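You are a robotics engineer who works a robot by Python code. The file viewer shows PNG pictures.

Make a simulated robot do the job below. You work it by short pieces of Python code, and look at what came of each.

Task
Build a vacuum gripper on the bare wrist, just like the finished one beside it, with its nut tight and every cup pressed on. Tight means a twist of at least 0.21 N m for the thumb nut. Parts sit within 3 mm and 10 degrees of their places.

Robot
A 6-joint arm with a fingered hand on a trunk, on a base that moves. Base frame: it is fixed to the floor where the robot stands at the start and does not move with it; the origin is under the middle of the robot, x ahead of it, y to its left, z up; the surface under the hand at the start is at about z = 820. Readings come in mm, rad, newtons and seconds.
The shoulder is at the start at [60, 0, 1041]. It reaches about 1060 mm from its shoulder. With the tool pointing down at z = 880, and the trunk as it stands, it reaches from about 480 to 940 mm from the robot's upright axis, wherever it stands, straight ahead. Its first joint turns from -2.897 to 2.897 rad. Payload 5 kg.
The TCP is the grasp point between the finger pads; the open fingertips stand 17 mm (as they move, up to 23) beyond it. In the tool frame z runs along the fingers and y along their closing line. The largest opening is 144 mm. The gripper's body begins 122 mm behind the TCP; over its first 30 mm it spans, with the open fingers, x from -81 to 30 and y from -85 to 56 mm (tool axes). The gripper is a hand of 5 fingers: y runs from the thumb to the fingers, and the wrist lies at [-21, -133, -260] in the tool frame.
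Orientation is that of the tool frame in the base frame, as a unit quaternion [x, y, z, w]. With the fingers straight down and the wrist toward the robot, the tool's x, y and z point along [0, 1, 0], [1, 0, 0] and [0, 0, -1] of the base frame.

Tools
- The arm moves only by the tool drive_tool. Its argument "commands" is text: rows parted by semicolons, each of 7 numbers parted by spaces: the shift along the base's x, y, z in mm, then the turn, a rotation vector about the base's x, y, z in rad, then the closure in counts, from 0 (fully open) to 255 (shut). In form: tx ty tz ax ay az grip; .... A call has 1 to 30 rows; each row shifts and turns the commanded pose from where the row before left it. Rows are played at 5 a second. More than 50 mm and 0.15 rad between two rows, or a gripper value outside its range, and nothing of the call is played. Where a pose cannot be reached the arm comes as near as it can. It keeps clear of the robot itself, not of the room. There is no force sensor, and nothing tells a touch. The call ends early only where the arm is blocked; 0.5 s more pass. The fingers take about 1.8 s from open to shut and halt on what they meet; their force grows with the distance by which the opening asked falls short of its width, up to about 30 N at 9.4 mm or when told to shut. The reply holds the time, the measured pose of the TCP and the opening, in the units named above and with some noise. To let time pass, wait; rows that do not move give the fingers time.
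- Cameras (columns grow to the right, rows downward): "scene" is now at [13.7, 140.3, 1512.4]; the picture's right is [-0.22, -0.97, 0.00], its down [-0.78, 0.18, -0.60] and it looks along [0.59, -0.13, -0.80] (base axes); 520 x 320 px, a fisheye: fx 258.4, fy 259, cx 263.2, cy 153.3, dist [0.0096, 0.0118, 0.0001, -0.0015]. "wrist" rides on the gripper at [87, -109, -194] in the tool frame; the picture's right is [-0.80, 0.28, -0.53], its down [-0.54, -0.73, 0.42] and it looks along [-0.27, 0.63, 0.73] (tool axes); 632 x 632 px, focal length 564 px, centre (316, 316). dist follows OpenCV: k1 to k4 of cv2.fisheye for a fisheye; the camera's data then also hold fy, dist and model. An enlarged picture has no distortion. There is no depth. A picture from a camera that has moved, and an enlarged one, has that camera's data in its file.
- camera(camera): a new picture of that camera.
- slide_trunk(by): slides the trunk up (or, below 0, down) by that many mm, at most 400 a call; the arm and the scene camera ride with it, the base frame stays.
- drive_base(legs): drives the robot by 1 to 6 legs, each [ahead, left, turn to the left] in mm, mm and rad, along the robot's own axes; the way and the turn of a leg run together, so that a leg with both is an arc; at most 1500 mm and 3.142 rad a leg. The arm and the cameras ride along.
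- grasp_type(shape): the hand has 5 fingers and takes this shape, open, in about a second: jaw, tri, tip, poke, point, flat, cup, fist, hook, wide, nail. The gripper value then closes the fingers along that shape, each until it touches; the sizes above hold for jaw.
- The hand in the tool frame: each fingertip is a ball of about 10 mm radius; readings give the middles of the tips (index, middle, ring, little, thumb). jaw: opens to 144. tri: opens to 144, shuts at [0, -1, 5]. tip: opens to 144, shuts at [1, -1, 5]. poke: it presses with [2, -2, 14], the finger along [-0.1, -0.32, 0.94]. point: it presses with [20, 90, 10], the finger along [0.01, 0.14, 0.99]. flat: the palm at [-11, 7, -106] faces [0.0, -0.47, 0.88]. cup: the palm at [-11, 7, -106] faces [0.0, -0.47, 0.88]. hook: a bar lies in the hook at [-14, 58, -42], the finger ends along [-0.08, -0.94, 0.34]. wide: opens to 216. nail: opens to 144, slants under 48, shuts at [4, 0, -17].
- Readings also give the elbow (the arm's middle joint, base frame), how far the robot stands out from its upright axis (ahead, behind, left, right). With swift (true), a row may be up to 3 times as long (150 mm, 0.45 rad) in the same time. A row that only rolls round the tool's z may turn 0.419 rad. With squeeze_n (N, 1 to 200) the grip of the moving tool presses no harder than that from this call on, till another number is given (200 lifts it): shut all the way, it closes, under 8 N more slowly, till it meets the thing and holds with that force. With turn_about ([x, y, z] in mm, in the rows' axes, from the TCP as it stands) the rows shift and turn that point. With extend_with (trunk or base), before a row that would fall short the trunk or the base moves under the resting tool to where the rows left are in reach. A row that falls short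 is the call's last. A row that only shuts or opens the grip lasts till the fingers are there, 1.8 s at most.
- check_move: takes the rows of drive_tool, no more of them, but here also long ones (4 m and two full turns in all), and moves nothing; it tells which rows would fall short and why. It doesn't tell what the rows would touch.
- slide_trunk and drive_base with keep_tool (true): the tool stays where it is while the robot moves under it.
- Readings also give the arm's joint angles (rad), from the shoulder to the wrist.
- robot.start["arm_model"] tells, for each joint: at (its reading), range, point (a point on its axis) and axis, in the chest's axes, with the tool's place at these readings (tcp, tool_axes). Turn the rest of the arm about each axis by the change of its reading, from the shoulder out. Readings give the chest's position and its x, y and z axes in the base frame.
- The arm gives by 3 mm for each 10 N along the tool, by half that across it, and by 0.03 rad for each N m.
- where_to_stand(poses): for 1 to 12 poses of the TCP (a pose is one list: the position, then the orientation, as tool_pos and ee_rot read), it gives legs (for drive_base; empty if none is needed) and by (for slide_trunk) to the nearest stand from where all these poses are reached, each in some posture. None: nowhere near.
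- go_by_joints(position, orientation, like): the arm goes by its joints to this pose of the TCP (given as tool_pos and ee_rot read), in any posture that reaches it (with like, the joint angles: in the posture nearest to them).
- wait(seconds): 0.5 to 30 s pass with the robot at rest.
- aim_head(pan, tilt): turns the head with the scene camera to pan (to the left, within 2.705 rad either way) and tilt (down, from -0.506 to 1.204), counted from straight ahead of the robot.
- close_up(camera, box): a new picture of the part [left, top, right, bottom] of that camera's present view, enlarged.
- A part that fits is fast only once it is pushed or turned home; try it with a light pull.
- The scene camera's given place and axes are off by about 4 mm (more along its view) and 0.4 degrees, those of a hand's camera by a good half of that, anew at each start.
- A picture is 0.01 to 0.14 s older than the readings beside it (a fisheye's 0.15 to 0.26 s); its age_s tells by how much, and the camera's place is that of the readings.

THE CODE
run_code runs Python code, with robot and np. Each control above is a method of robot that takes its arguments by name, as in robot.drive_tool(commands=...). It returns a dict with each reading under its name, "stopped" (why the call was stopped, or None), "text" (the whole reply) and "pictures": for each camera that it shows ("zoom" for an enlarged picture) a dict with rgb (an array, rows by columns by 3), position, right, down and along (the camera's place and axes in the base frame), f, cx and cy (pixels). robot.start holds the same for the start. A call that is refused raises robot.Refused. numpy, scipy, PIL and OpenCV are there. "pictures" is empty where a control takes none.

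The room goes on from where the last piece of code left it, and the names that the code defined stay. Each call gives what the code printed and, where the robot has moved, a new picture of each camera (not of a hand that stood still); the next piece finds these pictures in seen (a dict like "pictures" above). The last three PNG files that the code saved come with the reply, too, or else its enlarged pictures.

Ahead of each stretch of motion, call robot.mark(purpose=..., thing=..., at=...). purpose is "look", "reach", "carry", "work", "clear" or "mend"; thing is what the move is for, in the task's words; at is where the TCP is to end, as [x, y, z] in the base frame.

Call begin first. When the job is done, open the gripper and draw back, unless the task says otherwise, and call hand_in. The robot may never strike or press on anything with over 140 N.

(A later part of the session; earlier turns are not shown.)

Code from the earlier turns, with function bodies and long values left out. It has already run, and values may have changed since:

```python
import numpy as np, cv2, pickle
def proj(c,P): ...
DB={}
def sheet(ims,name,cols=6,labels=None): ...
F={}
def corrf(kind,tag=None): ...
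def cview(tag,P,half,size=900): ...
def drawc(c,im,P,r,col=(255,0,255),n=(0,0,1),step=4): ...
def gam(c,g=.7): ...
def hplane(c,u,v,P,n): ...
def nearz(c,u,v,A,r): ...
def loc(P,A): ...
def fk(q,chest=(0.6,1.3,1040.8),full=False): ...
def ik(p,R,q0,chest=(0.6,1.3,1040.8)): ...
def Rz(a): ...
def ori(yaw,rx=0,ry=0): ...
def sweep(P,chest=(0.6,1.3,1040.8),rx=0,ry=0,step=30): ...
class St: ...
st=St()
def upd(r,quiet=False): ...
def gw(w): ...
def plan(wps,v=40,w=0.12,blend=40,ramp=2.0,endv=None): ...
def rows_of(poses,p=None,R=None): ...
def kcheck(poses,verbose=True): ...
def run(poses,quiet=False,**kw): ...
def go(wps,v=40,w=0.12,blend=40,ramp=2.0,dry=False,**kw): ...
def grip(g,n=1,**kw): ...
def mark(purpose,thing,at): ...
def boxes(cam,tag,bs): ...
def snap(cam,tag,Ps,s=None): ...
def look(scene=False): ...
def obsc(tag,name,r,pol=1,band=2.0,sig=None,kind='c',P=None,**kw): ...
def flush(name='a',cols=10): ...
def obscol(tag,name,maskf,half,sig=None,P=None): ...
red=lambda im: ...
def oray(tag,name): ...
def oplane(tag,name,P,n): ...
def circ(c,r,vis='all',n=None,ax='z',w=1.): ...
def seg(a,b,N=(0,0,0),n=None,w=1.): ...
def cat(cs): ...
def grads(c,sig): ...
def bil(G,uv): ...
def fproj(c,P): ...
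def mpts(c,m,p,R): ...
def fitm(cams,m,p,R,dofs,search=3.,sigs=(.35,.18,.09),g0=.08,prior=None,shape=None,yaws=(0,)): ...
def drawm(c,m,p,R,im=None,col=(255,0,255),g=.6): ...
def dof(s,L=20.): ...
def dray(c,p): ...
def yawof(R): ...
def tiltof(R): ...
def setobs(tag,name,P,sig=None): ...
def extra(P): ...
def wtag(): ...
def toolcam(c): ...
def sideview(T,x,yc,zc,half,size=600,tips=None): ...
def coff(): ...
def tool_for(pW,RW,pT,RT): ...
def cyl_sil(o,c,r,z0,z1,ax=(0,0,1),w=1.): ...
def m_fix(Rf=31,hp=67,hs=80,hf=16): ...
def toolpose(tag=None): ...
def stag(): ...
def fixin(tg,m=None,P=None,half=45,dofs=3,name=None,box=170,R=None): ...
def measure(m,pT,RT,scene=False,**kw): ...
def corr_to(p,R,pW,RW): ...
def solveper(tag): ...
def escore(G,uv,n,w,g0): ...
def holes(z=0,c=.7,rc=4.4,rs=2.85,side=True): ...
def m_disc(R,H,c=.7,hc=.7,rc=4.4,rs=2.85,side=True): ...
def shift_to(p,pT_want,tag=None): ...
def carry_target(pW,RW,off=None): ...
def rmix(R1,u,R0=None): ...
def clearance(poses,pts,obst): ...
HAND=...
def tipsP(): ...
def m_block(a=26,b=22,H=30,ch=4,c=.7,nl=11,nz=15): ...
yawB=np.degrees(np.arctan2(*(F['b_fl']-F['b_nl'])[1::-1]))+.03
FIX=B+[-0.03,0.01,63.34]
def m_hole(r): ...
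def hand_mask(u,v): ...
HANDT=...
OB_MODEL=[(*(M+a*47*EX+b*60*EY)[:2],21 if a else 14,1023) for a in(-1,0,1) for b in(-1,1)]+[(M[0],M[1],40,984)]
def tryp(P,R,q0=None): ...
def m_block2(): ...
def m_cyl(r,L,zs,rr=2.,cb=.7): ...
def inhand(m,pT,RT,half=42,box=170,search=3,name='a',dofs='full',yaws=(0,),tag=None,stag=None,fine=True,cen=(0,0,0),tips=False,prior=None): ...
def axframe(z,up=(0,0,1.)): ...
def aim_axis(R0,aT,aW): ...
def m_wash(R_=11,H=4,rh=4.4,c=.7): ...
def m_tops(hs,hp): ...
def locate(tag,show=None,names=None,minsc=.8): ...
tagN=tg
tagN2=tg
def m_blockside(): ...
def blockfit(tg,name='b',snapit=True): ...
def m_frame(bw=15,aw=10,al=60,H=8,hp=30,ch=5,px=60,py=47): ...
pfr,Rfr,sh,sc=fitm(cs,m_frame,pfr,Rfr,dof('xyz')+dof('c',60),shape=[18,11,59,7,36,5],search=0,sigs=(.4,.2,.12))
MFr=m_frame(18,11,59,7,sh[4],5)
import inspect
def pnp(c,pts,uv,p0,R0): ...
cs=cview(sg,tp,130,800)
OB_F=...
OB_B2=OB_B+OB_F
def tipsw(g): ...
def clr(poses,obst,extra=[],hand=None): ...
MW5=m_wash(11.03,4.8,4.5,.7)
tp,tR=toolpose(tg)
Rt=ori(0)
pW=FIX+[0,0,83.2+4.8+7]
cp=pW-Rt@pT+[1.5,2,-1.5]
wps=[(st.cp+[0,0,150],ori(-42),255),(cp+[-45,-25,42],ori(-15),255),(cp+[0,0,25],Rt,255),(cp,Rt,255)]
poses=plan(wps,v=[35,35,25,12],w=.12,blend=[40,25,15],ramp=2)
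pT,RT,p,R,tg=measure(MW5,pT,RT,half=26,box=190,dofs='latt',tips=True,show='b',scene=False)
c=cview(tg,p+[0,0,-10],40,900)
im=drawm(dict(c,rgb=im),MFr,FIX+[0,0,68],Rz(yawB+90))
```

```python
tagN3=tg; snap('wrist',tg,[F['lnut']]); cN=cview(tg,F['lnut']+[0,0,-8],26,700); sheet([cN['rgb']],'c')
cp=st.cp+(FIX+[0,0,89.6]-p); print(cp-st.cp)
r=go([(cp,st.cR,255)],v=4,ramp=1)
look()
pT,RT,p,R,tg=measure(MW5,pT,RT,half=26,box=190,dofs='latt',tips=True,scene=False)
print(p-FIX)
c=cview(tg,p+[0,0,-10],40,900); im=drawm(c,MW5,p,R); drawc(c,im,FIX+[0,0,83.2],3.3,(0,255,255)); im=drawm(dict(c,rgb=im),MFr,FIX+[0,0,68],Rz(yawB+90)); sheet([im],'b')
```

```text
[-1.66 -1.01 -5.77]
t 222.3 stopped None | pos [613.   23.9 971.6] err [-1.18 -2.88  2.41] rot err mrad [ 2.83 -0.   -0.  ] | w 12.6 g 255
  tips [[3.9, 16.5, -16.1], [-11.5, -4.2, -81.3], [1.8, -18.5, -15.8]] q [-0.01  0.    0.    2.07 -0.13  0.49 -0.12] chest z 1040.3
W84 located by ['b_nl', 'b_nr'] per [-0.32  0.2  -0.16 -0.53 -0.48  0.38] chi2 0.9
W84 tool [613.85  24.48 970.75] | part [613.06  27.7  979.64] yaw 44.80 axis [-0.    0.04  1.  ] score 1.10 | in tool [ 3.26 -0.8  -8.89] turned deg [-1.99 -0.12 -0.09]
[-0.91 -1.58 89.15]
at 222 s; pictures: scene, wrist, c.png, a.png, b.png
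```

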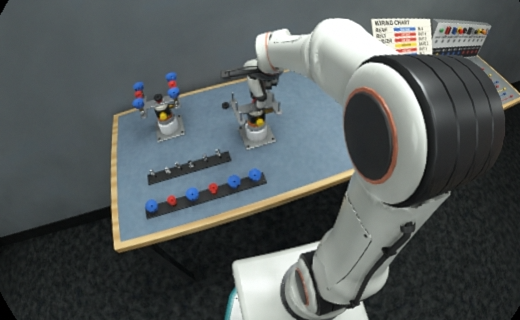

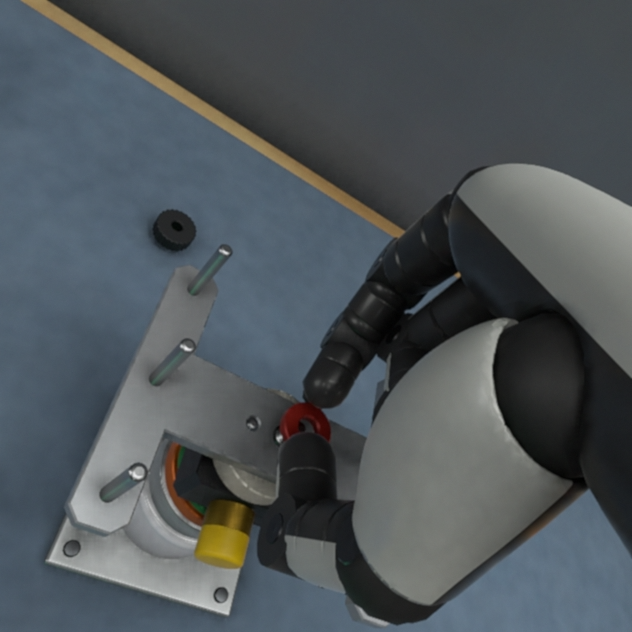

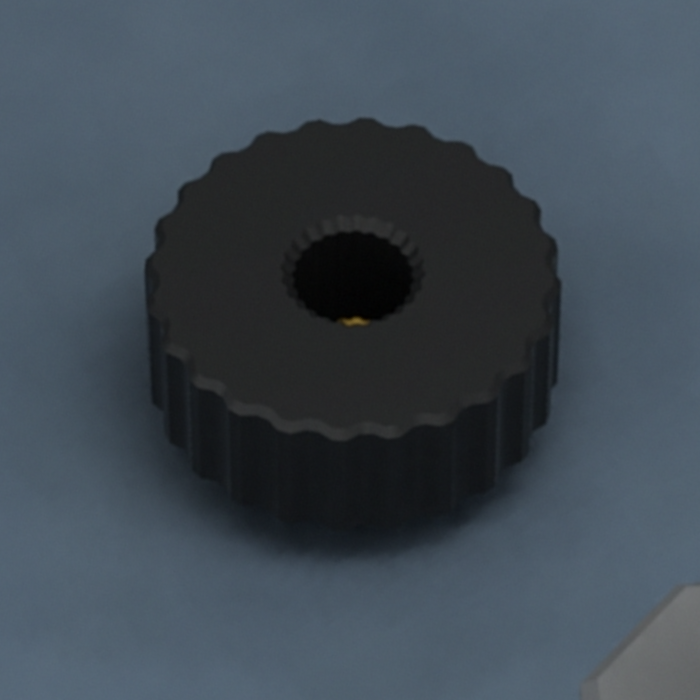

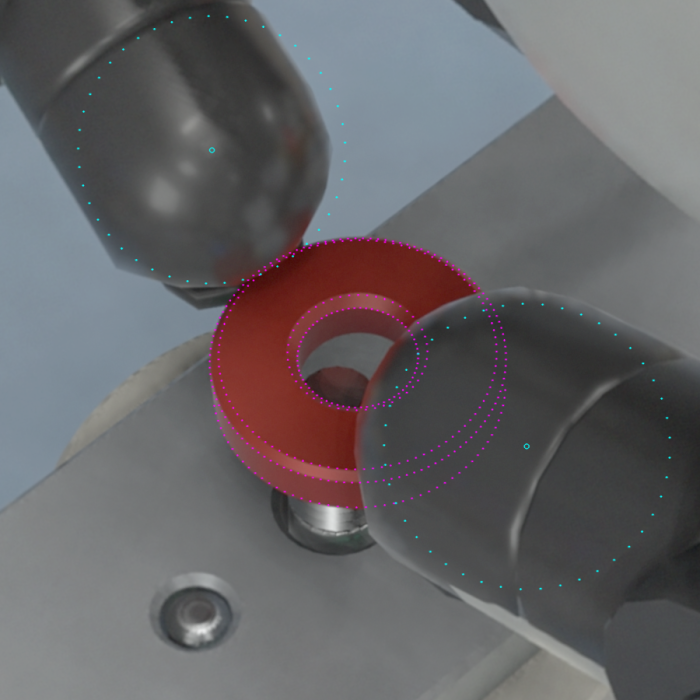

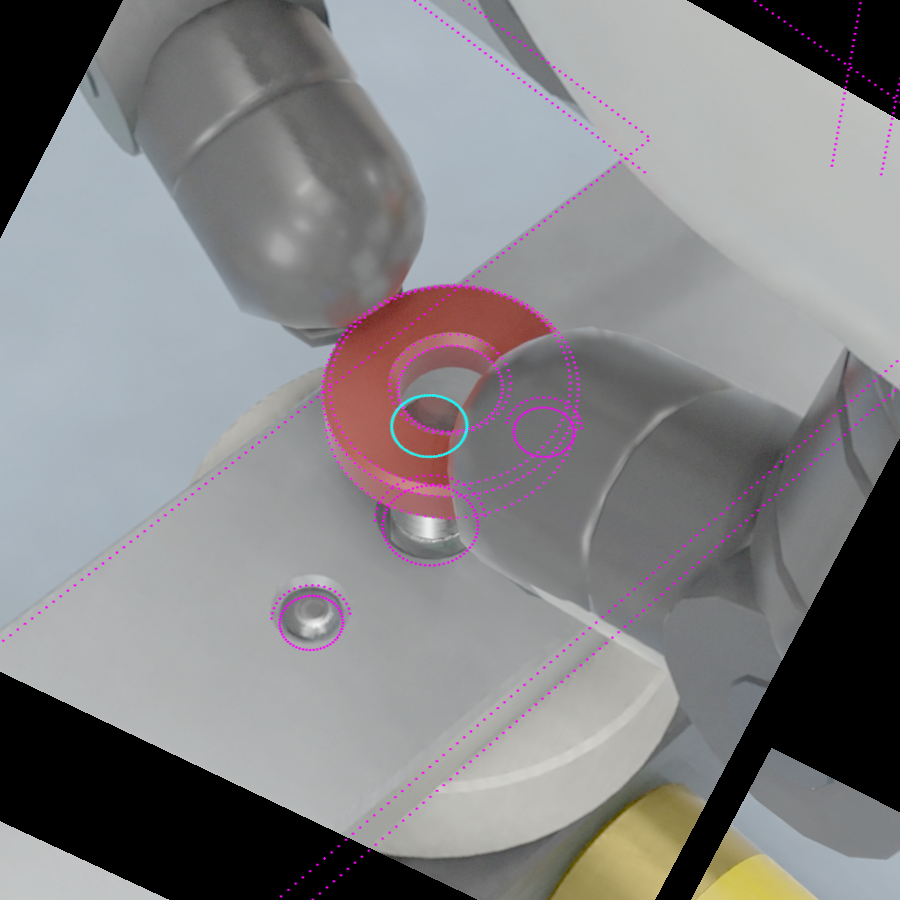

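```python
cp=st.cp+[0.7,1.1,0]
r=run([(cp,st.cR,255)])
look()
pT,RT,p,R,tg=measure(MW5,pT,RT,half=26,box=190,dofs='latt',tips=True,scene=False,name=None)
print(p-FIX)
c=cview(tg,p+[0,0,-10],30,900); im=drawm(c,MW5,p,R); drawc(c,im,FIX+[0,0,83.2],3.3,(0,255,255)); im=drawm(dict(c,rgb=im),MFr,FIX+[0,0,68],Rz(yawB+90)); sheet([im],'b')
```

```text
t 222.8 stopped None | pos [614.1  26.  971.2] err [-0.78 -1.88  2.01] rot err mrad [ 1.42 -1.41 -0.  ] | w 12.6 g 255
  tips [[3.9, 16.5, -16.1], [-11.5, -4.2, -81.3], [1.8, -18.5, -15.8]] q [-0.01  0.01  0.    2.07 -0.13  0.49 -0.11] chest z 1040.3
W85 located by ['b_nl', 'b_nr'] per [ 0.03  0.6  -0.67 -1.65  0.04  0.06] chi2 4.3
W85 tool [614.89  26.09 970.46] | part [614.09  29.32 979.35] yaw 44.81 axis [-0.    0.04  1.  ] score 1.11 | in tool [ 3.26 -0.8  -8.89] turned deg [-0.   -0.06  0.  ]
[ 0.13  0.04 88.86]
at 223 s; pictures: scene, wrist, b.png
```

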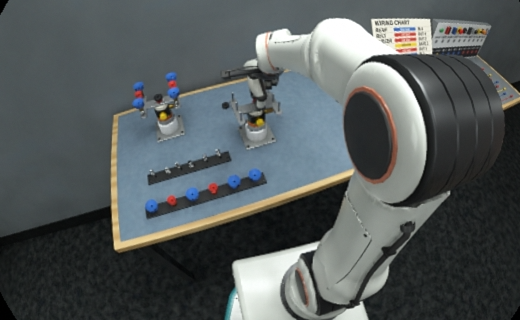

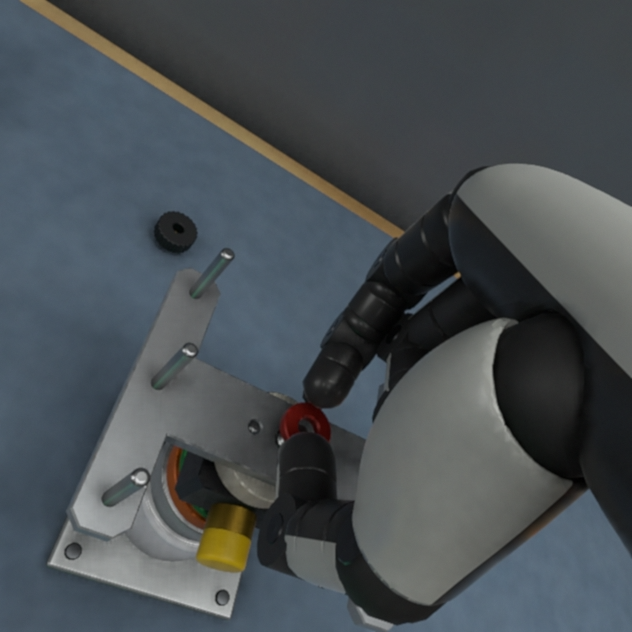

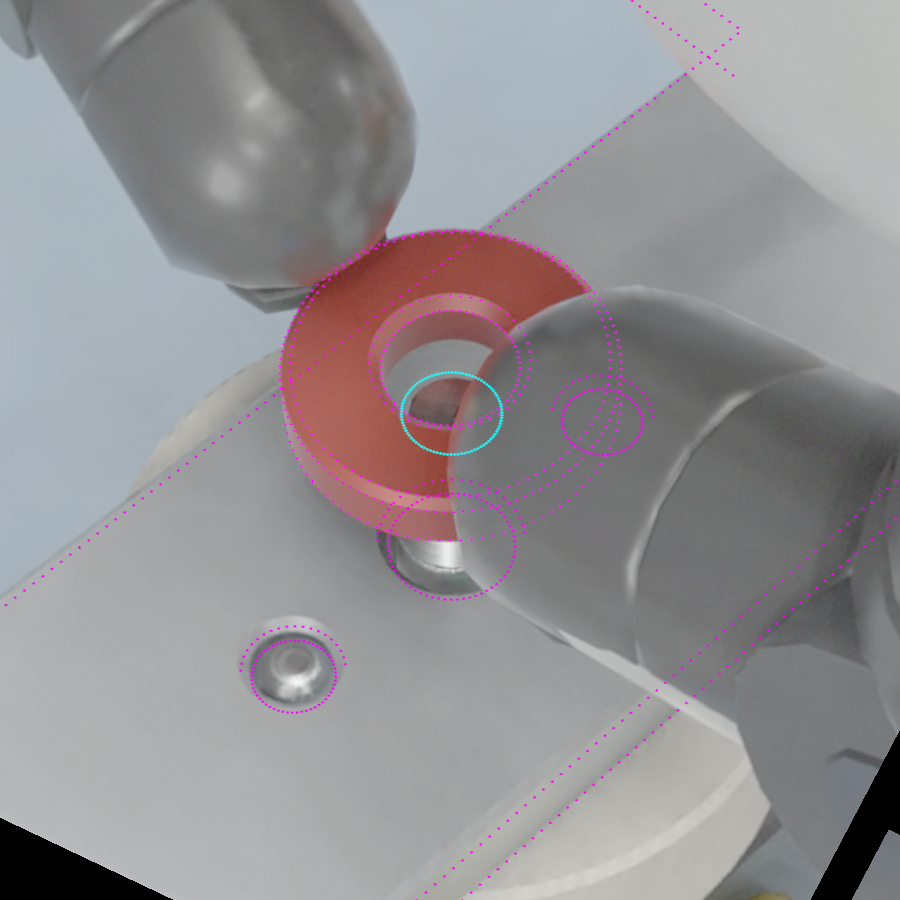

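```python
r=go([(st.cp+[0,0,-6],st.cR,255)],v=3,ramp=1)
look()
pT,RT,p,R,tg=measure(MW5,pT,RT,half=26,box=190,dofs='latt',tips=True,scene=False)
print(p-FIX)
```

```text
t 224.0 stopped None | pos [614.6  25.5 964.3] err [-0.28 -2.38  1.11] rot err mrad [ 1.42 -1.41 -0.  ] | w 12.5 g 255
  tips [[3.9, 16.5, -16.1], [-11.5, -4.2, -81.3], [3.1, -18.5, -15.9]] q [-0.01  0.01  0.    2.08 -0.13  0.47 -0.1 ] chest z 1040.3
W86 located by ['b_nl', 'b_nr'] per [-0.57  0.32 -0.65 -0.63 -1.19 -0.32] chi2 3.9
W86 tool [614.99  25.77 963.58] | part [614.37  29.29 972.45] yaw 44.75 axis [0.   0.04 1.  ] score 1.08 | in tool [ 3.53 -0.63 -8.86] turned deg [0.45 0.32 0.02]
[ 0.41  0.01 81.96]
at 224 s; pictures: scene, wrist, a.png
```

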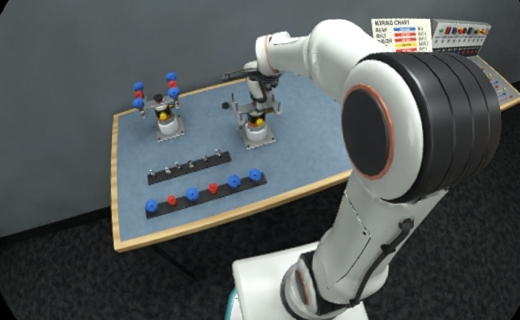

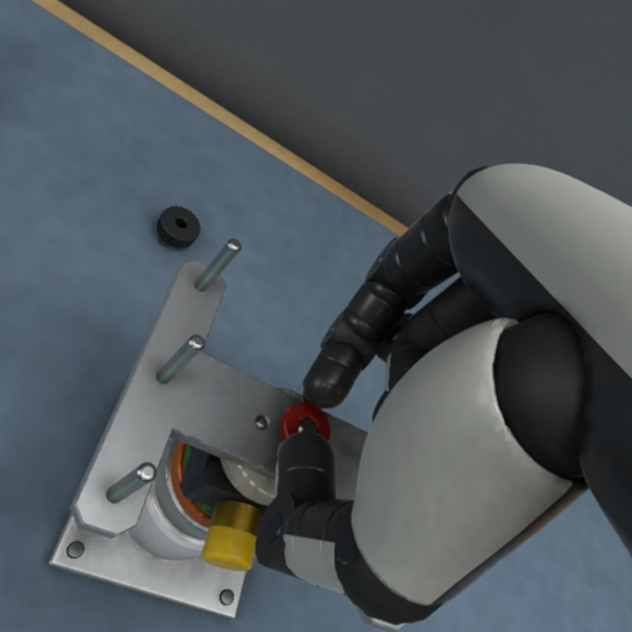

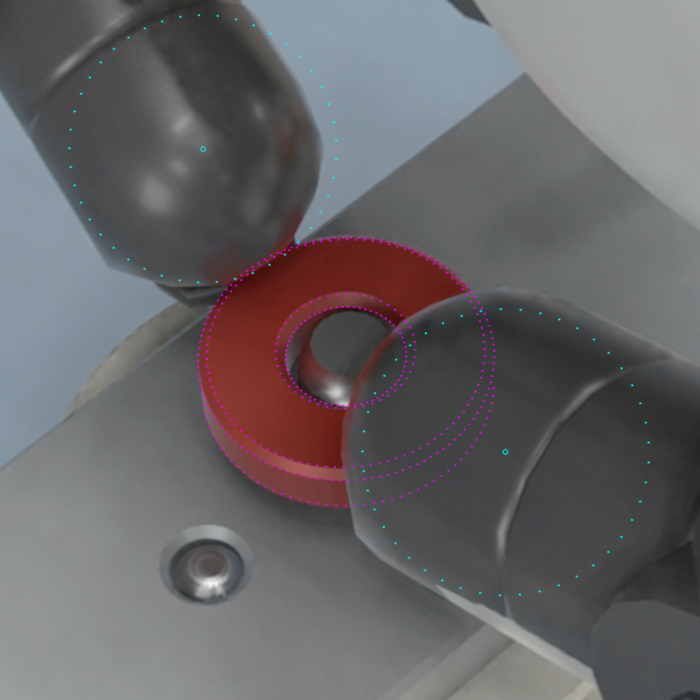

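```python
r=go([(st.cp+[0,0,-8.2],st.cR,255)],v=4,ramp=1)
mark('clear','red washer',st.cp+[0,0,55])
r=grip(200,1,squeeze_n=200); print(st.w)
if st.w<26: r=grip(200,2)
look()
pT,RT,p,R,tg=measure(MW5,pT,RT,half=26,box=190,dofs='latt',tips=True,scene=False)
print(p-FIX)
snap('wrist',tg,[F['lnut']])
```

```text
t 225.1 stopped None | pos [613.6  25.8 956. ] err [-1.28 -2.08  1.01] rot err mrad [ 2.83 -0.   -2.83] | w 13.0 g 255
  tips [[3.9, 16.5, -16.1], [-11.5, -4.2, -81.3], [3.1, -18.5, -15.9]] q [-0.01  0.02  0.    2.09 -0.12  0.45 -0.09] chest z 1040.3
t 226.7 stopped None | pos [613.8  26.1 955.7] err [-1.08 -1.78  0.71] rot err mrad [ 2.83 -0.   -0.  ] | w 31.5 g 200
  tips [[3.2, 26.7, -14.7], [-11.4, -4.0, -66.6], [3.3, -26.8, -16.9]] q [-0.01  0.02  0.    2.09 -0.12  0.45 -0.09] chest z 1040.3
31.5
W87 located by ['b_nl', 'b_nr'] per [-0.05  0.13 -0.42 -0.63 -0.04  0.12] chi2 1.0
W87 tool [614.85  26.92 955.21] | part [614.25  29.85 964.36] yaw 44.78 axis [0.01 0.   1.  ] score 1.34 | in tool [ 2.94 -0.61 -9.14] turned deg [0.28 2.03 0.02]
[ 0.29  0.57 73.87]
at 227 s; pictures: scene, wrist, a.png
```

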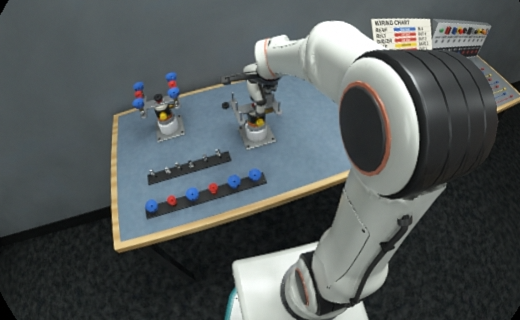

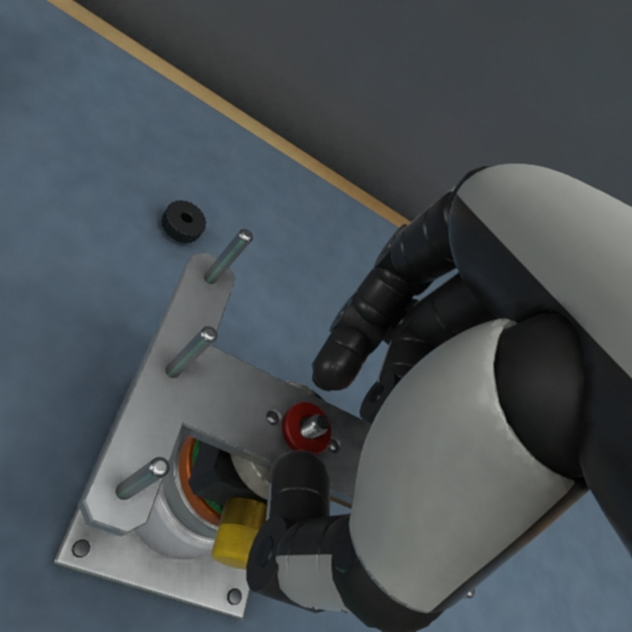

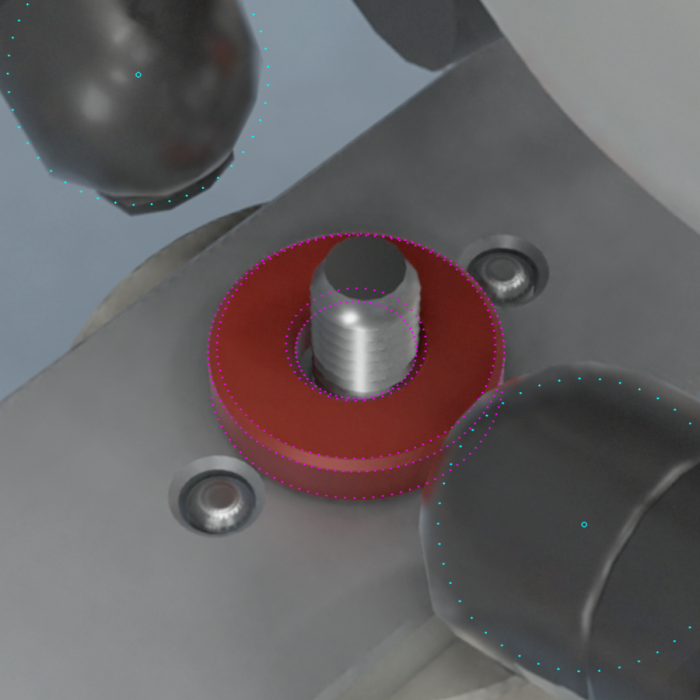

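```python
def m_nut(R_=15.2,H=12,rh=4.4,rc=5.3):
    base=cat([circ([0,0,0],rc,n=60,w=.5) if 'w' in inspect.signature(circ).parameters else circ([0,0,0],rc,n=60),circ([0,0,-.9],rh,n=60),circ([0,0,-.5],R_-.3,'far',n=90)])
    def m(o): return cat([base]+cyl_sil(o,[0,0,0],R_,-H+1,-1))
    return m
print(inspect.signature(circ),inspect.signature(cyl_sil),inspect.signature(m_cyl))
print(HANDT)
tags=[t for t in DB if any(np.all(np.abs(proj(corrf(t[0])(pp),F['lnut'])[0]-pp['rgb'].shape[0]/2)<pp['rgb'].shape[0]*.35) and pp['f']>1200 for pp in DB[t])]
print(tags,tagN,tagN2)
cs=[cview(t,F['lnut']+[0,0,-6],24,500) for t in tags]
MN=m_nut()
pN,RN,sh,sc=fitm(cs,MN,F['lnut'],np.eye(3),dof('xyz'),search=3)
print(pN,sc)
sheet([np.ascontiguousarray(drawm(dict(c,rgb=gam(c['rgb'],.6)),MN,pN,RN)) for c in cs],'a',3)
sweep(FIX+[0,0,93],step=20)
```

```text
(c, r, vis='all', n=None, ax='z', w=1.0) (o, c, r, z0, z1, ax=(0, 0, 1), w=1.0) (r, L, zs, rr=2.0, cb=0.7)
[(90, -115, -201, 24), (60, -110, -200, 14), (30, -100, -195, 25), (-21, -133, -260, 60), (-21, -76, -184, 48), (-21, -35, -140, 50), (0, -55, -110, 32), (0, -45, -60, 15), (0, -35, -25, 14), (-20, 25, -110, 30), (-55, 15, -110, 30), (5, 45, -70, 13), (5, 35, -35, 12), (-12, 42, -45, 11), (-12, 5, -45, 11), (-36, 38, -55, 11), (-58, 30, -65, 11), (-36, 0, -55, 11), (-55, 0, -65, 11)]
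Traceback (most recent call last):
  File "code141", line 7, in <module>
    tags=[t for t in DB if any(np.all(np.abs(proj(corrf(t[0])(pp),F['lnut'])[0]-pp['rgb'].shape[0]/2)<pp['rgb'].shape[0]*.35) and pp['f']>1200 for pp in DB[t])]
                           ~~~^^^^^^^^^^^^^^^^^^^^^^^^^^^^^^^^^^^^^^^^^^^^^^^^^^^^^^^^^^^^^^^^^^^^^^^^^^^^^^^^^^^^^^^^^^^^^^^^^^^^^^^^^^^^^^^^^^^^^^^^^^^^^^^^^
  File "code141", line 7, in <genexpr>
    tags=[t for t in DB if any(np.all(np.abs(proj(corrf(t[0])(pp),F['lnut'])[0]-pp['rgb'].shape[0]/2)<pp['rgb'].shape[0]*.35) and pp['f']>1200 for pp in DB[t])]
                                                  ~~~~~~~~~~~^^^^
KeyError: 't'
at 227 s; pictures: none, as the robot has not moved
```

```python
print(list(DB.keys())[-30:])
def seeing(P,frac=.35):
    out=[]
    for t in DB:
        for pp in DB[t]:
            if pp['f']>1200 and (P-pp['position'])@pp['along']>0 and np.all(np.abs(proj(pp,P)[0]-pp['rgb'].shape[0]/2)<pp['rgb'].shape[0]*frac): out.append(t); break
    return out
tags=seeing(F['lnut']); print(tags,tagN,tagN2)
cs=[cview(t,F['lnut']+[0,0,-6],24,500) for t in tags]
MN=m_nut()
pN,RN,sh,sc=fitm(cs,MN,F['lnut'],np.eye(3),dof('xyz'),search=3)
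print(pN,sc)
sheet([np.ascontiguousarray(drawm(dict(c,rgb=gam(c['rgb'],.6)),MN,pN,RN)) for c in cs],'a',3)
sweep(FIX+[0,0,93],step=20)
```

```text
['W61', 'S11', 'W62', 'W63', 'W64', 'W65', 'W66', 'W67', 'W68', 'S12', 'W69', 'W70', 'S13', 'W71', 'W72', 'W73', 'W74', 'W75', 'W76', 'W77', 'W78', 'W79', 'W80', 'W81', 'W82', 'W83', 'W84', 'W85', 'W86', 'W87']
['S0', 'W0', 'W1', 'S1', 'W20', 'W50', 'W51', 'W83', 'W87'] W50 W51
[783.18 118.2  837.11] 1.0550723011882517
-175 [-0.09  0.78  0.    0.94 -1.33  2.9   1.82] True -0.0330309575551202
-160 [-0.14  0.74  0.    1.   -1.33  2.75  1.72] True 0.11354758032521906
-140 [-0.2   0.66  0.    1.14 -1.27  2.47  1.66] True 0.39236025732761126
-120 [-0.25  0.55  0.    1.31 -1.21  2.18  1.61] True 0.6858678922568684
-100 [-0.29  0.42  0.    1.5  -1.17  1.88  1.54] True 0.9824186507010062
-80 [-0.3   0.3   0.    1.68 -1.13  1.58  1.45] True 0.8877980435233024
-60 [-0.28  0.17  0.    1.84 -1.08  1.27  1.31] True 0.7284133842705502
-40 [-0.22  0.07  0.    1.96 -0.97  0.96  1.09] True 0.6044765653408957
-20 [-0.13  0.01  0.    2.03 -0.71  0.67  0.68] True 0.5308100054356584
0 [-0.02 -0.01  0.    2.05 -0.16  0.53 -0.1 ] True 0.5182859567846112
20 [ 0.08  0.04  0.    2.    0.33  0.65 -0.95] True 0.5689659543339431
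40 [ 0.16  0.13  0.    1.89  0.45  0.92 -1.51] True 0.6749432962348718
60 [ 0.19  0.25  0.    1.74  0.38  1.22 -1.91] True 0.8223181126982715
80 [ 0.19  0.37  0.    1.57  0.23  1.53 -2.26] True 0.7422349491131128
100 [ 0.16  0.5   0.    1.39  0.03  1.83 -2.6 ] True 0.4004015956888223
120 [ 0.12  0.62  0.    1.21 -0.23  2.14 -2.98] True 0.025460658715071638
125 [ 0.1   0.64  0.    1.16 -0.3   2.21 -3.08] True -0.07721073147114099
at 227 s; pictures: a.png
```

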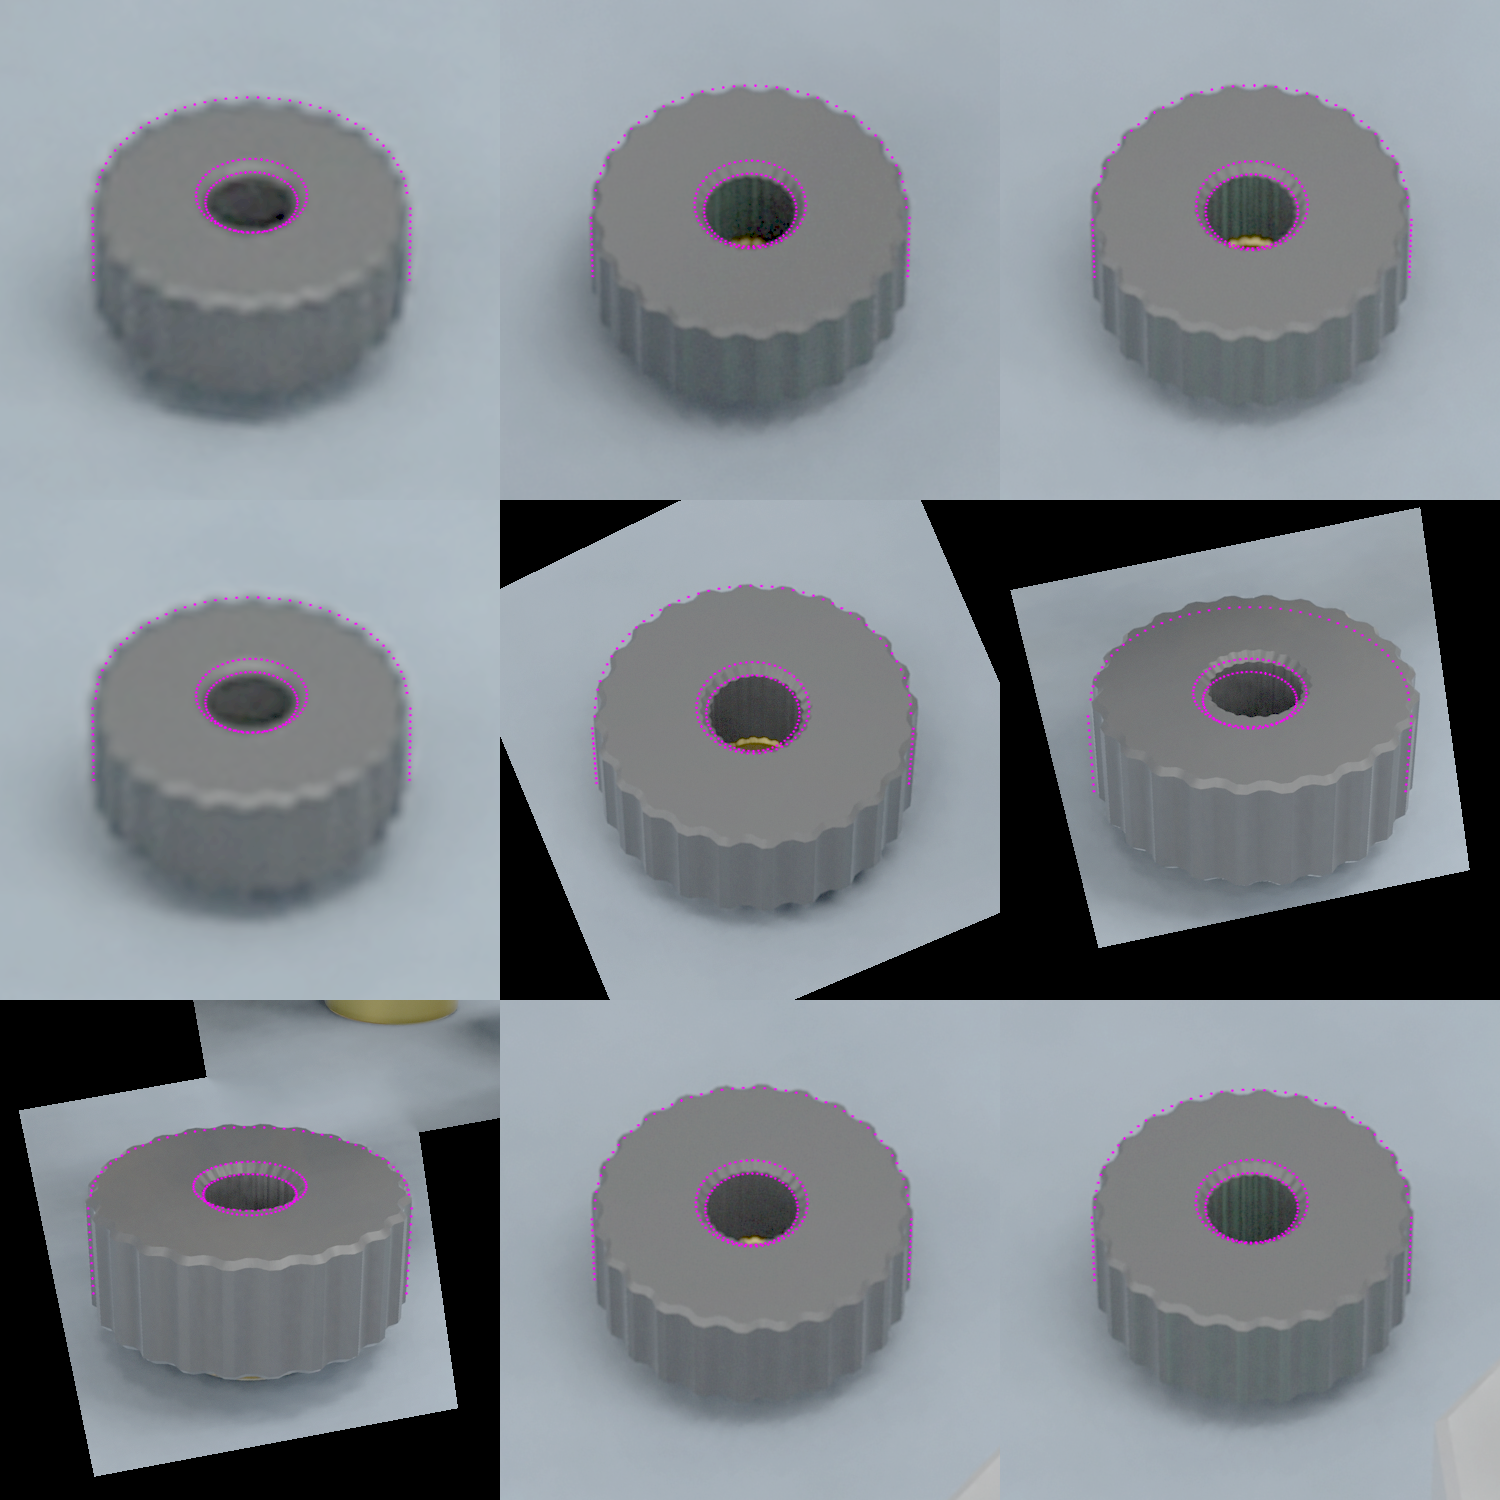

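```python
PN_=pN.copy()
for psi in(80,90,100,110):
    P_=PN_+[0,0,2]
    print(psi,clearance([(P_,ori(psi),170)],HAND+HANDT,OB_B2+OB_MODEL),ik(P_,ori(psi),ik(P_,ori(psi/2),st.q)[0])[2])
Rn=ori(105); hov=PN_+[1.5,0,42]
wps=[(st.cp+[0,0,58],None,200),(np.array([700,72,1015]),ori(60),200),(np.r_[hov[:2],965],ori(100),200),(hov,Rn,200)]
poses=plan(wps,v=[25,35,35,30],w=.14,blend=[20,35,35],ramp=2)
clr(poses,OB_B2+OB_MODEL); kcheck(poses)
```

```text
80 (np.float64(26.5), 'row', 0, 'obst', 11, 'pt', (87, -109, -194, 35)) 0.8576536341303448
90 (np.float64(20.6), 'row', 0, 'obst', 11, 'pt', (87, -109, -194, 35)) 0.6437680685652307
100 (np.float64(27.2), 'row', 0, 'obst', 11, 'pt', (87, -109, -194, 35)) 0.1270217610302597
110 (np.float64(43.3), 'row', 0, 'obst', 11, 'pt', (87, -109, -194, 35)) 0.19195041139682212
clear [5.3, 15.8, 34.8, 42.6, 41.5, 39.1, 36.7, 37.3, 40.4, 44.9, 40.1, 43.1, 56.5, 77.7, 91.3, 91.1, 88.9, 85.9, 68.3, 62.9] | worst 0 ('obst', 34, 'pt', (2, -25.529411764705884, np.float64(-16.0), 14))
rows 20 min joint margin -0.09 max dq 0.60 unreached 5 end q [ 0.01  1.47  0.   -0.05 -0.2   2.32 -2.54]
at 227 s; pictures: none, as the robot has not moved
```

```python
q=st.q
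for psi in(0,20,40,50,60,70,80,90):
    P_=PN_+[0,0,2]; q,ok,mg=ik(P_,ori(psi),q); q2,ok2,mg2=ik(P_+[0,0,180],ori(psi),q)
    print(psi,clearance([(P_,ori(psi),170)],HAND+HANDT,OB_B2+OB_MODEL),ok,round(mg,2),q,ok2,round(mg2,2))
```

```text
0 (np.float64(10.6), 'row', 0, 'obst', 12, 'pt', (-21, -76, -184, 48)) True 1.01 [-0.16  0.63  0.    1.56 -0.4   0.38  0.32] True 1.2
20 (np.float64(21.2), 'row', 0, 'obst', 12, 'pt', (30, -80, -185, 35)) True 1.05 [-0.09  0.65  0.    1.52  0.33  0.44 -0.73] True 1.24
40 (np.float64(7.2), 'row', 0, 'obst', 12, 'pt', (87, -109, -194, 35)) True 1.17 [-0.02  0.73  0.    1.39  0.52  0.71 -1.36] True 1.15
50 (np.float64(2.8), 'row', 0, 'obst', 12, 'pt', (87, -109, -194, 35)) True 1.26 [-0.    0.78  0.    1.3   0.5   0.88 -1.57] True 1.05
60 (np.float64(10.0), 'row', 0, 'obst', 12, 'pt', (87, -109, -194, 35)) True 1.15 [ 0.01  0.84  0.    1.19  0.45  1.06 -1.75] True 0.92
70 (np.float64(25.9), 'row', 0, 'obst', 12, 'pt', (87, -109, -194, 35)) True 1.02 [ 0.02  0.92  0.    1.06  0.37  1.24 -1.91] True 0.74
80 (np.float64(26.5), 'row', 0, 'obst', 11, 'pt', (87, -109, -194, 35)) True 0.86 [ 0.02  1.01  0.    0.89  0.27  1.44 -2.07] True 0.47
90 (np.float64(20.6), 'row', 0, 'obst', 11, 'pt', (87, -109, -194, 35)) True 0.64 [ 0.02  1.13  0.    0.68  0.15  1.67 -2.24] False 0.2
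at 227 s; pictures: none, as the robot has not moved
```

```python
Rn=ori(73); hov=PN_+[1.5,1,48]
wps=[(st.cp+[0,0,58],None,200),(np.array([715,80,1012]),ori(50),200),(np.r_[hov[:2],955],ori(73),200),(hov,Rn,200)]
poses=plan(wps,v=[25,35,35,30],w=.14,blend=[20,35,35],ramp=2)
clr(poses,OB_B2+OB_MODEL); assert kcheck(poses)
mark('reach','thumb nut',PN_+[0,0,2])
r=run(poses)
r=robot.grasp_type(shape='tri'); st.g=0; upd(r)
look()
tp,tR=toolpose()
pT,RT,p,R,tg=measure(MN,tR.T@(PN_-tp),tR.T,half=40,box=190,dofs='lat',tips=True)
print(st.tips)
```

```text
clear [5.3, 15.8, 34.7, 41.7, 40.9, 38.5, 41.1, 39.1, 42.0, 48.7, 61.6, 80.7, 88.7, 87.3, 70.8, 64.6] | worst 0 ('obst', 34, 'pt', (2, -25.529411764705884, np.float64(-16.0), 14))
rows 16 min joint margin 0.49 max dq 0.28 unreached 0 end q [ 0.02  0.9   0.    0.97  0.29  1.38 -1.93]
t 230.9 stopped None | pos [783.3 118.5 885.7] err [-1.38 -0.7   0.59] rot err mrad [-2.27 -1.68  3.57] | w 31.5 g 200
  tips [[3.6, 27.2, -15.4], [-11.4, -4.0, -66.6], [3.3, -26.8, -16.9]] q [ 0.02  0.89  0.    0.99  0.29  1.38 -1.94] chest z 1040.7
t 231.8 stopped None | pos [783.4 118.7 885.8] err [-1.28 -0.5   0.69] rot err mrad [0.   0.   3.57] | w 133.0 g 0
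  tips [[10.3, 76.9, 6.2], [-12.4, 72.9, 6.1], [0.1, -80.1, 2.9]] q [ 0.02  0.89  0.    0.98  0.29  1.38 -1.94] chest z 1040.8
W88 located by ['scr_nl', 'scr_nr', 'scr_fr'] per [-0.29 -0.2   1.06 -1.01  0.03 -0.78] chi2 5.7
W88 tool [784.25 117.6  885.5 ] | part [783.21 118.48 836.09] yaw -0.00 axis [-0.  0.  1.] score 1.20 | in tool [ 1.34  0.54 49.41] turned deg [ 0. -0. -0.]
[[ 10.3  76.9   6.2]
 [-12.4  72.9   6.1]
 [-36.1  -9.8 -78.5]
 [-52.1 -10.7 -87.9]
 [  0.1 -80.1   2.9]]
at 233 s; pictures: scene, wrist, a.png
```

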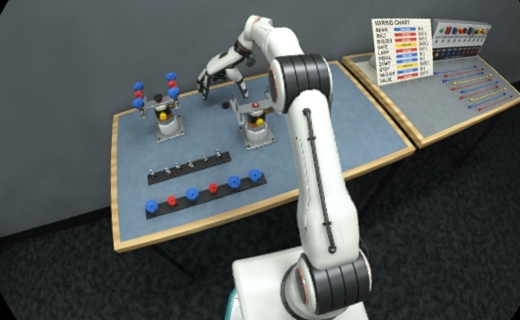

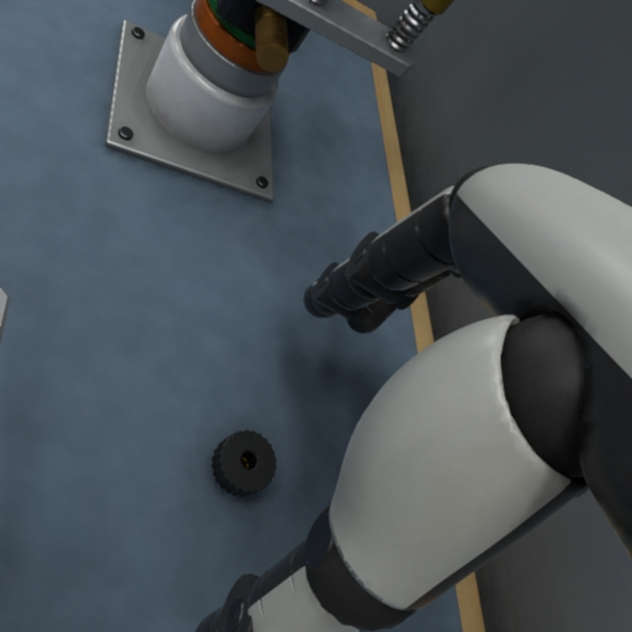

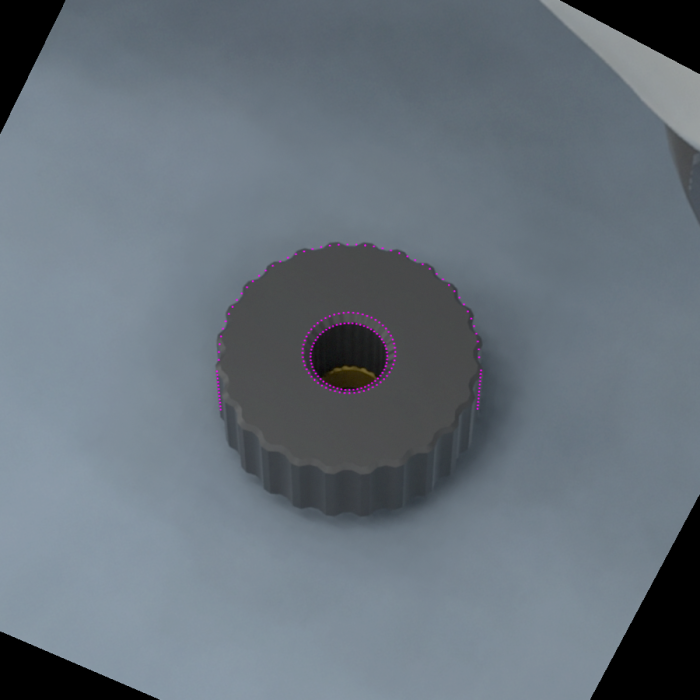

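```python
def meas_at(m,P,RW,box=190,fine=True,show=None,scene=False,names=None,**kw):
    tg=wtag(); snap('wrist',tg,[P],box)
    if fine: snap('wrist',tg,[P])
    locate(tg,show=show,names=names); sg=None
    if scene:
        look(True); sg=stag(); snap('scene',sg,[P]); locate(sg)
    tp,tR=toolpose(tg)
    return inhand(m,tR.T@(P-tp),tR.T@RW,tag=tg,stag=sg,**kw)
tp,tR=toolpose(tg)
pT,RT,p,R,_=inhand(MN,tR.T@(PN_-tp),tR.T,tag=tg,dofs='lat',name=None)
cp=shift_to(p,[0,1,5],tg)
r=go([(cp+[0,0,14],None,172),(cp,None,172)],v=[8,7],ramp=1.5,blend=5)
look()
pT,RT,p,R,tg=meas_at(MN,PN_,np.eye(3),half=40,dofs='lat',tips=True)
print(st.tips)
```

```text
W88 tool [784.25 117.6  885.5 ] | part [782.81 118.2  836.93] yaw 0.00 axis [-0.  0.  1.] score 1.19 | in tool [ 1.64  0.15 48.56] turned deg [-0. -0. -0.]
t 237.0 stopped None | pos [782.2 115.9 842.4] err [-0.74 -2.94  0.86] rot err mrad [0.3  1.98 3.57] | w 47.8 g 172
  tips [[12.7, 33.5, 5.4], [-12.4, 33.5, 4.6], [0.1, -34.5, 3.8]] q [ 0.03  0.93  0.    1.03  0.34  1.31 -1.97] chest z 1040.8
W89 located by ['scr_nr', 'scr_fr'] per [-0.12  0.54 -0.39 -0.57  0.08 -0.4 ] chi2 2.1
W89 tool [783.1  116.62 842.76] | part [782.78 118.47 836.99] yaw 0.00 axis [0. 0. 1.] score 1.14 | in tool [0.85 1.69 5.77] turned deg [ 0. -0.  0.]
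[[ 12.7  33.5   5.4]
 [-12.4  33.5   4.6]
 [-36.1  -9.8 -78.5]
 [-52.3 -12.6 -88.3]
 [  0.1 -34.5   3.8]]
at 237 s; pictures: scene, wrist, a.png
```

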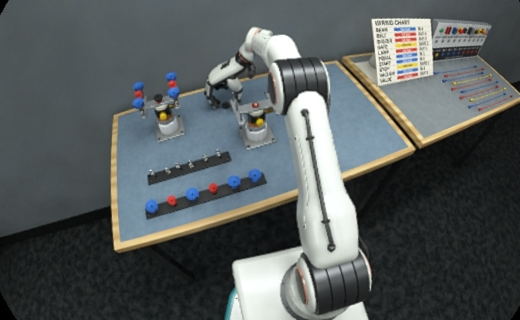

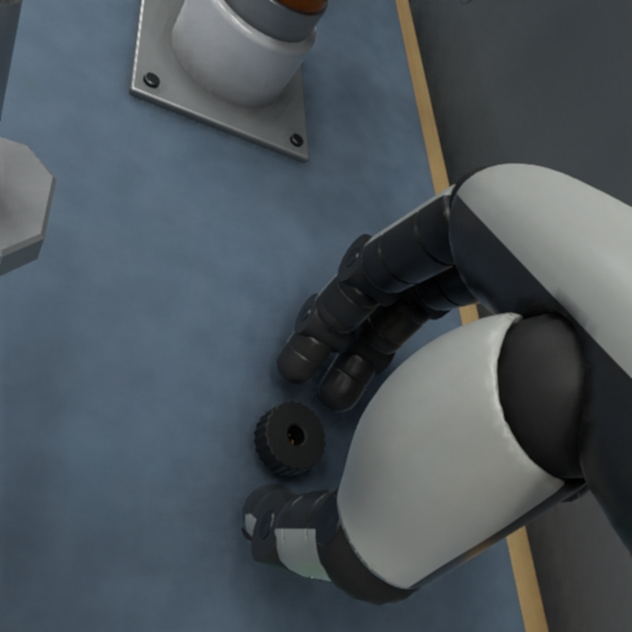

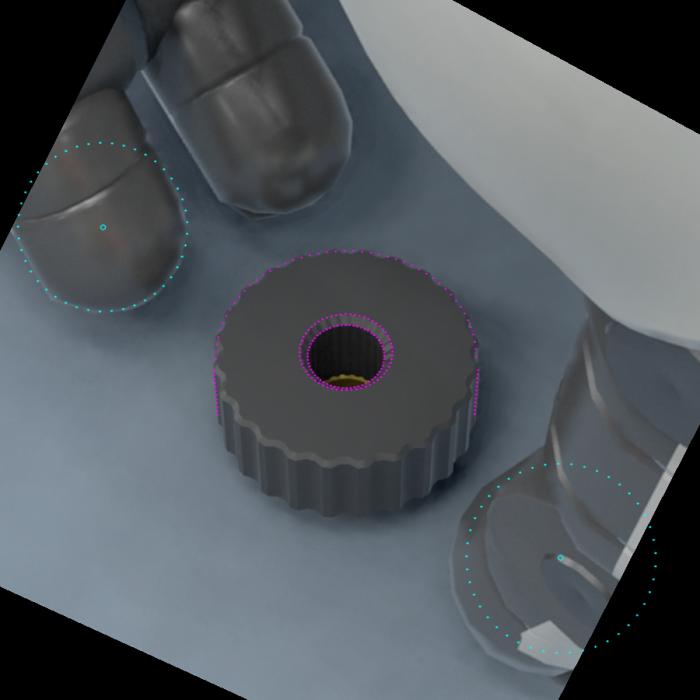

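```python
cp=shift_to(p,[0,1.0,1.2],tg); print(cp-st.cp)
r=go([(cp,None,172)],v=4,ramp=1)
r=grip(255,1,squeeze_n=6)
look()
pT,RT,p,R,tg=meas_at(MN,PN_,np.eye(3),half=40,dofs='latt',tips=True)
print(st.tips)
```

```text
[-0.61  0.9  -4.57]
t 238.1 stopped None | pos [780.2 117.  838.9] err [-2.13 -2.74  1.93] rot err mrad [0.3  1.98 3.57] | w 47.9 g 172
  tips [[11.7, 34.3, 6.1], [-12.4, 33.5, 4.6], [0.1, -34.5, 3.8]] q [ 0.02  0.93  0.    1.04  0.35  1.29 -1.97] chest z 1040.8
t 239.6 stopped None | pos [780.2 117.  839.1] err [-2.13 -2.74  2.13] rot err mrad [0.3  1.98 3.57] | w 20.5 g 255
  tips [[12.7, 16.9, 6.8], [-11.5, 17.7, 6.1], [0.6, -27.0, 4.1]] q [ 0.02  0.93  0.    1.04  0.35  1.29 -1.97] chest z 1040.8
W90 located by ['scr_nr', 'scr_fr'] per [ 0.02  0.4  -0.05 -0.22  0.51 -0.85] chi2 1.6
W90 tool [781.96 117.94 838.25] | part [782.46 115.91 835.75] yaw -0.00 axis [0.02 0.   1.  ] score 1.16 | in tool [-1.06 -1.79  2.5 ] turned deg [ 0.4   0.93 -0.  ]
[[ 12.7  16.9   6.8]
 [-11.5  17.7   6.1]
 [-35.7 -10.2 -78.5]
 [-51.5 -12.4 -87.3]
 [  0.6 -27.    4.1]]
at 240 s; pictures: scene, wrist, a.png
```

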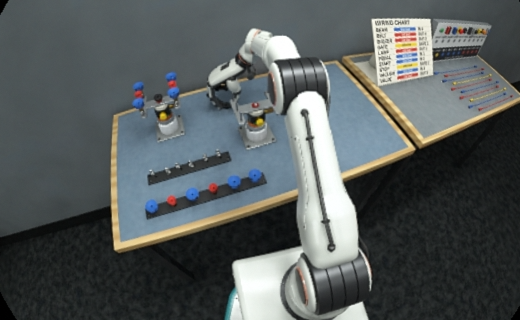

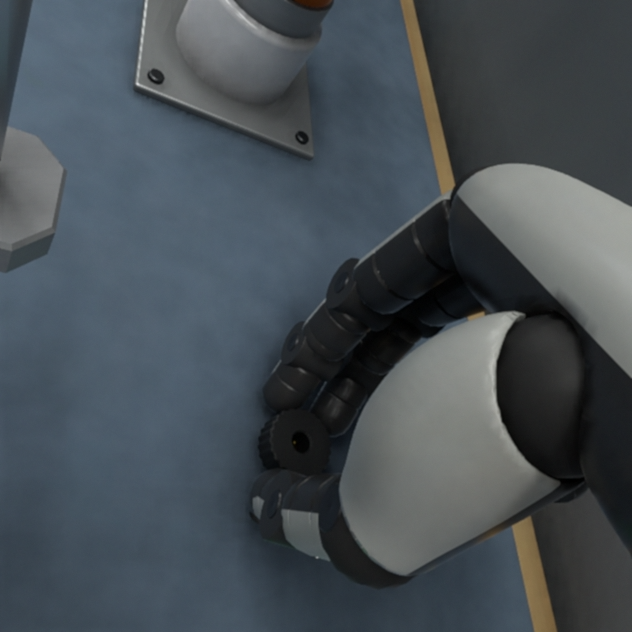

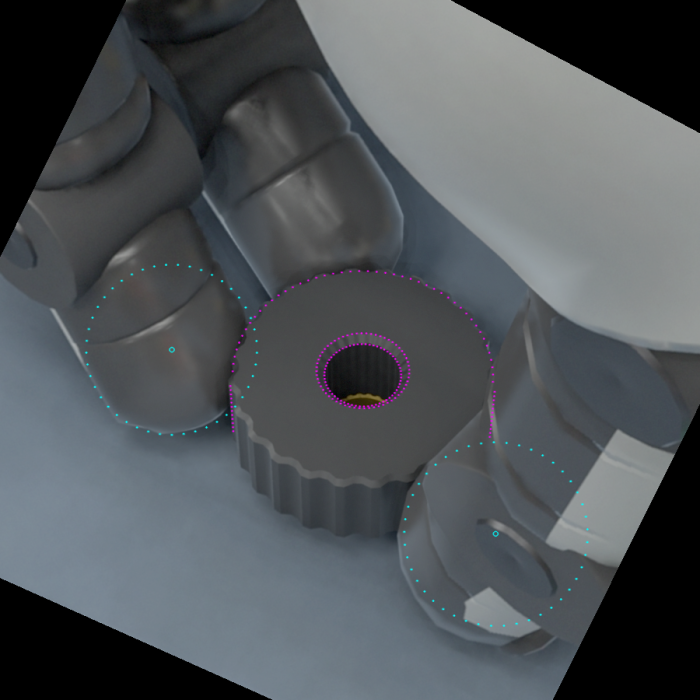

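```python
mark('carry','thumb nut',FIX+[0,0,100])
r=go([(st.cp+[0,0,24],None,255)],v=8)
look()
pT,RT,p,R,tg=measure(MN,np.array([-.4,-2.5,1.2]),RT,half=30,dofs='latt',tips=True)
print(st.tips[[0,1,4]])
pT2,RT2,p2,R2,_=inhand(MN,pT,RT,tag=tg,half=30,dofs='round',name=None)
```

```text
t 241.0 stopped None | pos [781.1 117.8 863.3] err [-1.23 -1.94  2.33] rot err mrad [0.3  1.98 3.57] | w 19.7 g 255
  tips [[11.7, 17.4, 5.2], [-11.5, 17.7, 6.1], [1.1, -26.2, 5.4]] q [ 0.02  0.91  0.    1.02  0.32  1.33 -1.95] chest z 1040.8
W91 located by ['scr_nr', 'scr_fr'] per [-0.48  0.53 -0.65 -0.12 -0.22 -1.35] chi2 5.4
W91 tool [783.24 118.53 862.65] | part [782.76 116.92 861.73] yaw 0.06 axis [ 0.04 -0.01  1.  ] score 1.03 | in tool [-0.   -1.68  0.93] turned deg [-0.42  1.31  0.01]
[[ 11.7  17.4   5.2]
 [-11.5  17.7   6.1]
 [  1.1 -26.2   5.4]]
W91 tool [783.24 118.53 862.65] | part [784.32 117.99 858.99] yaw 0.03 axis [ 0.02 -0.03  1.  ] score 1.04 | in tool [-1.19 -0.2   3.66] turned deg [-1.18 -0.96  0.05]
at 241 s; pictures: scene, wrist, a.png
```

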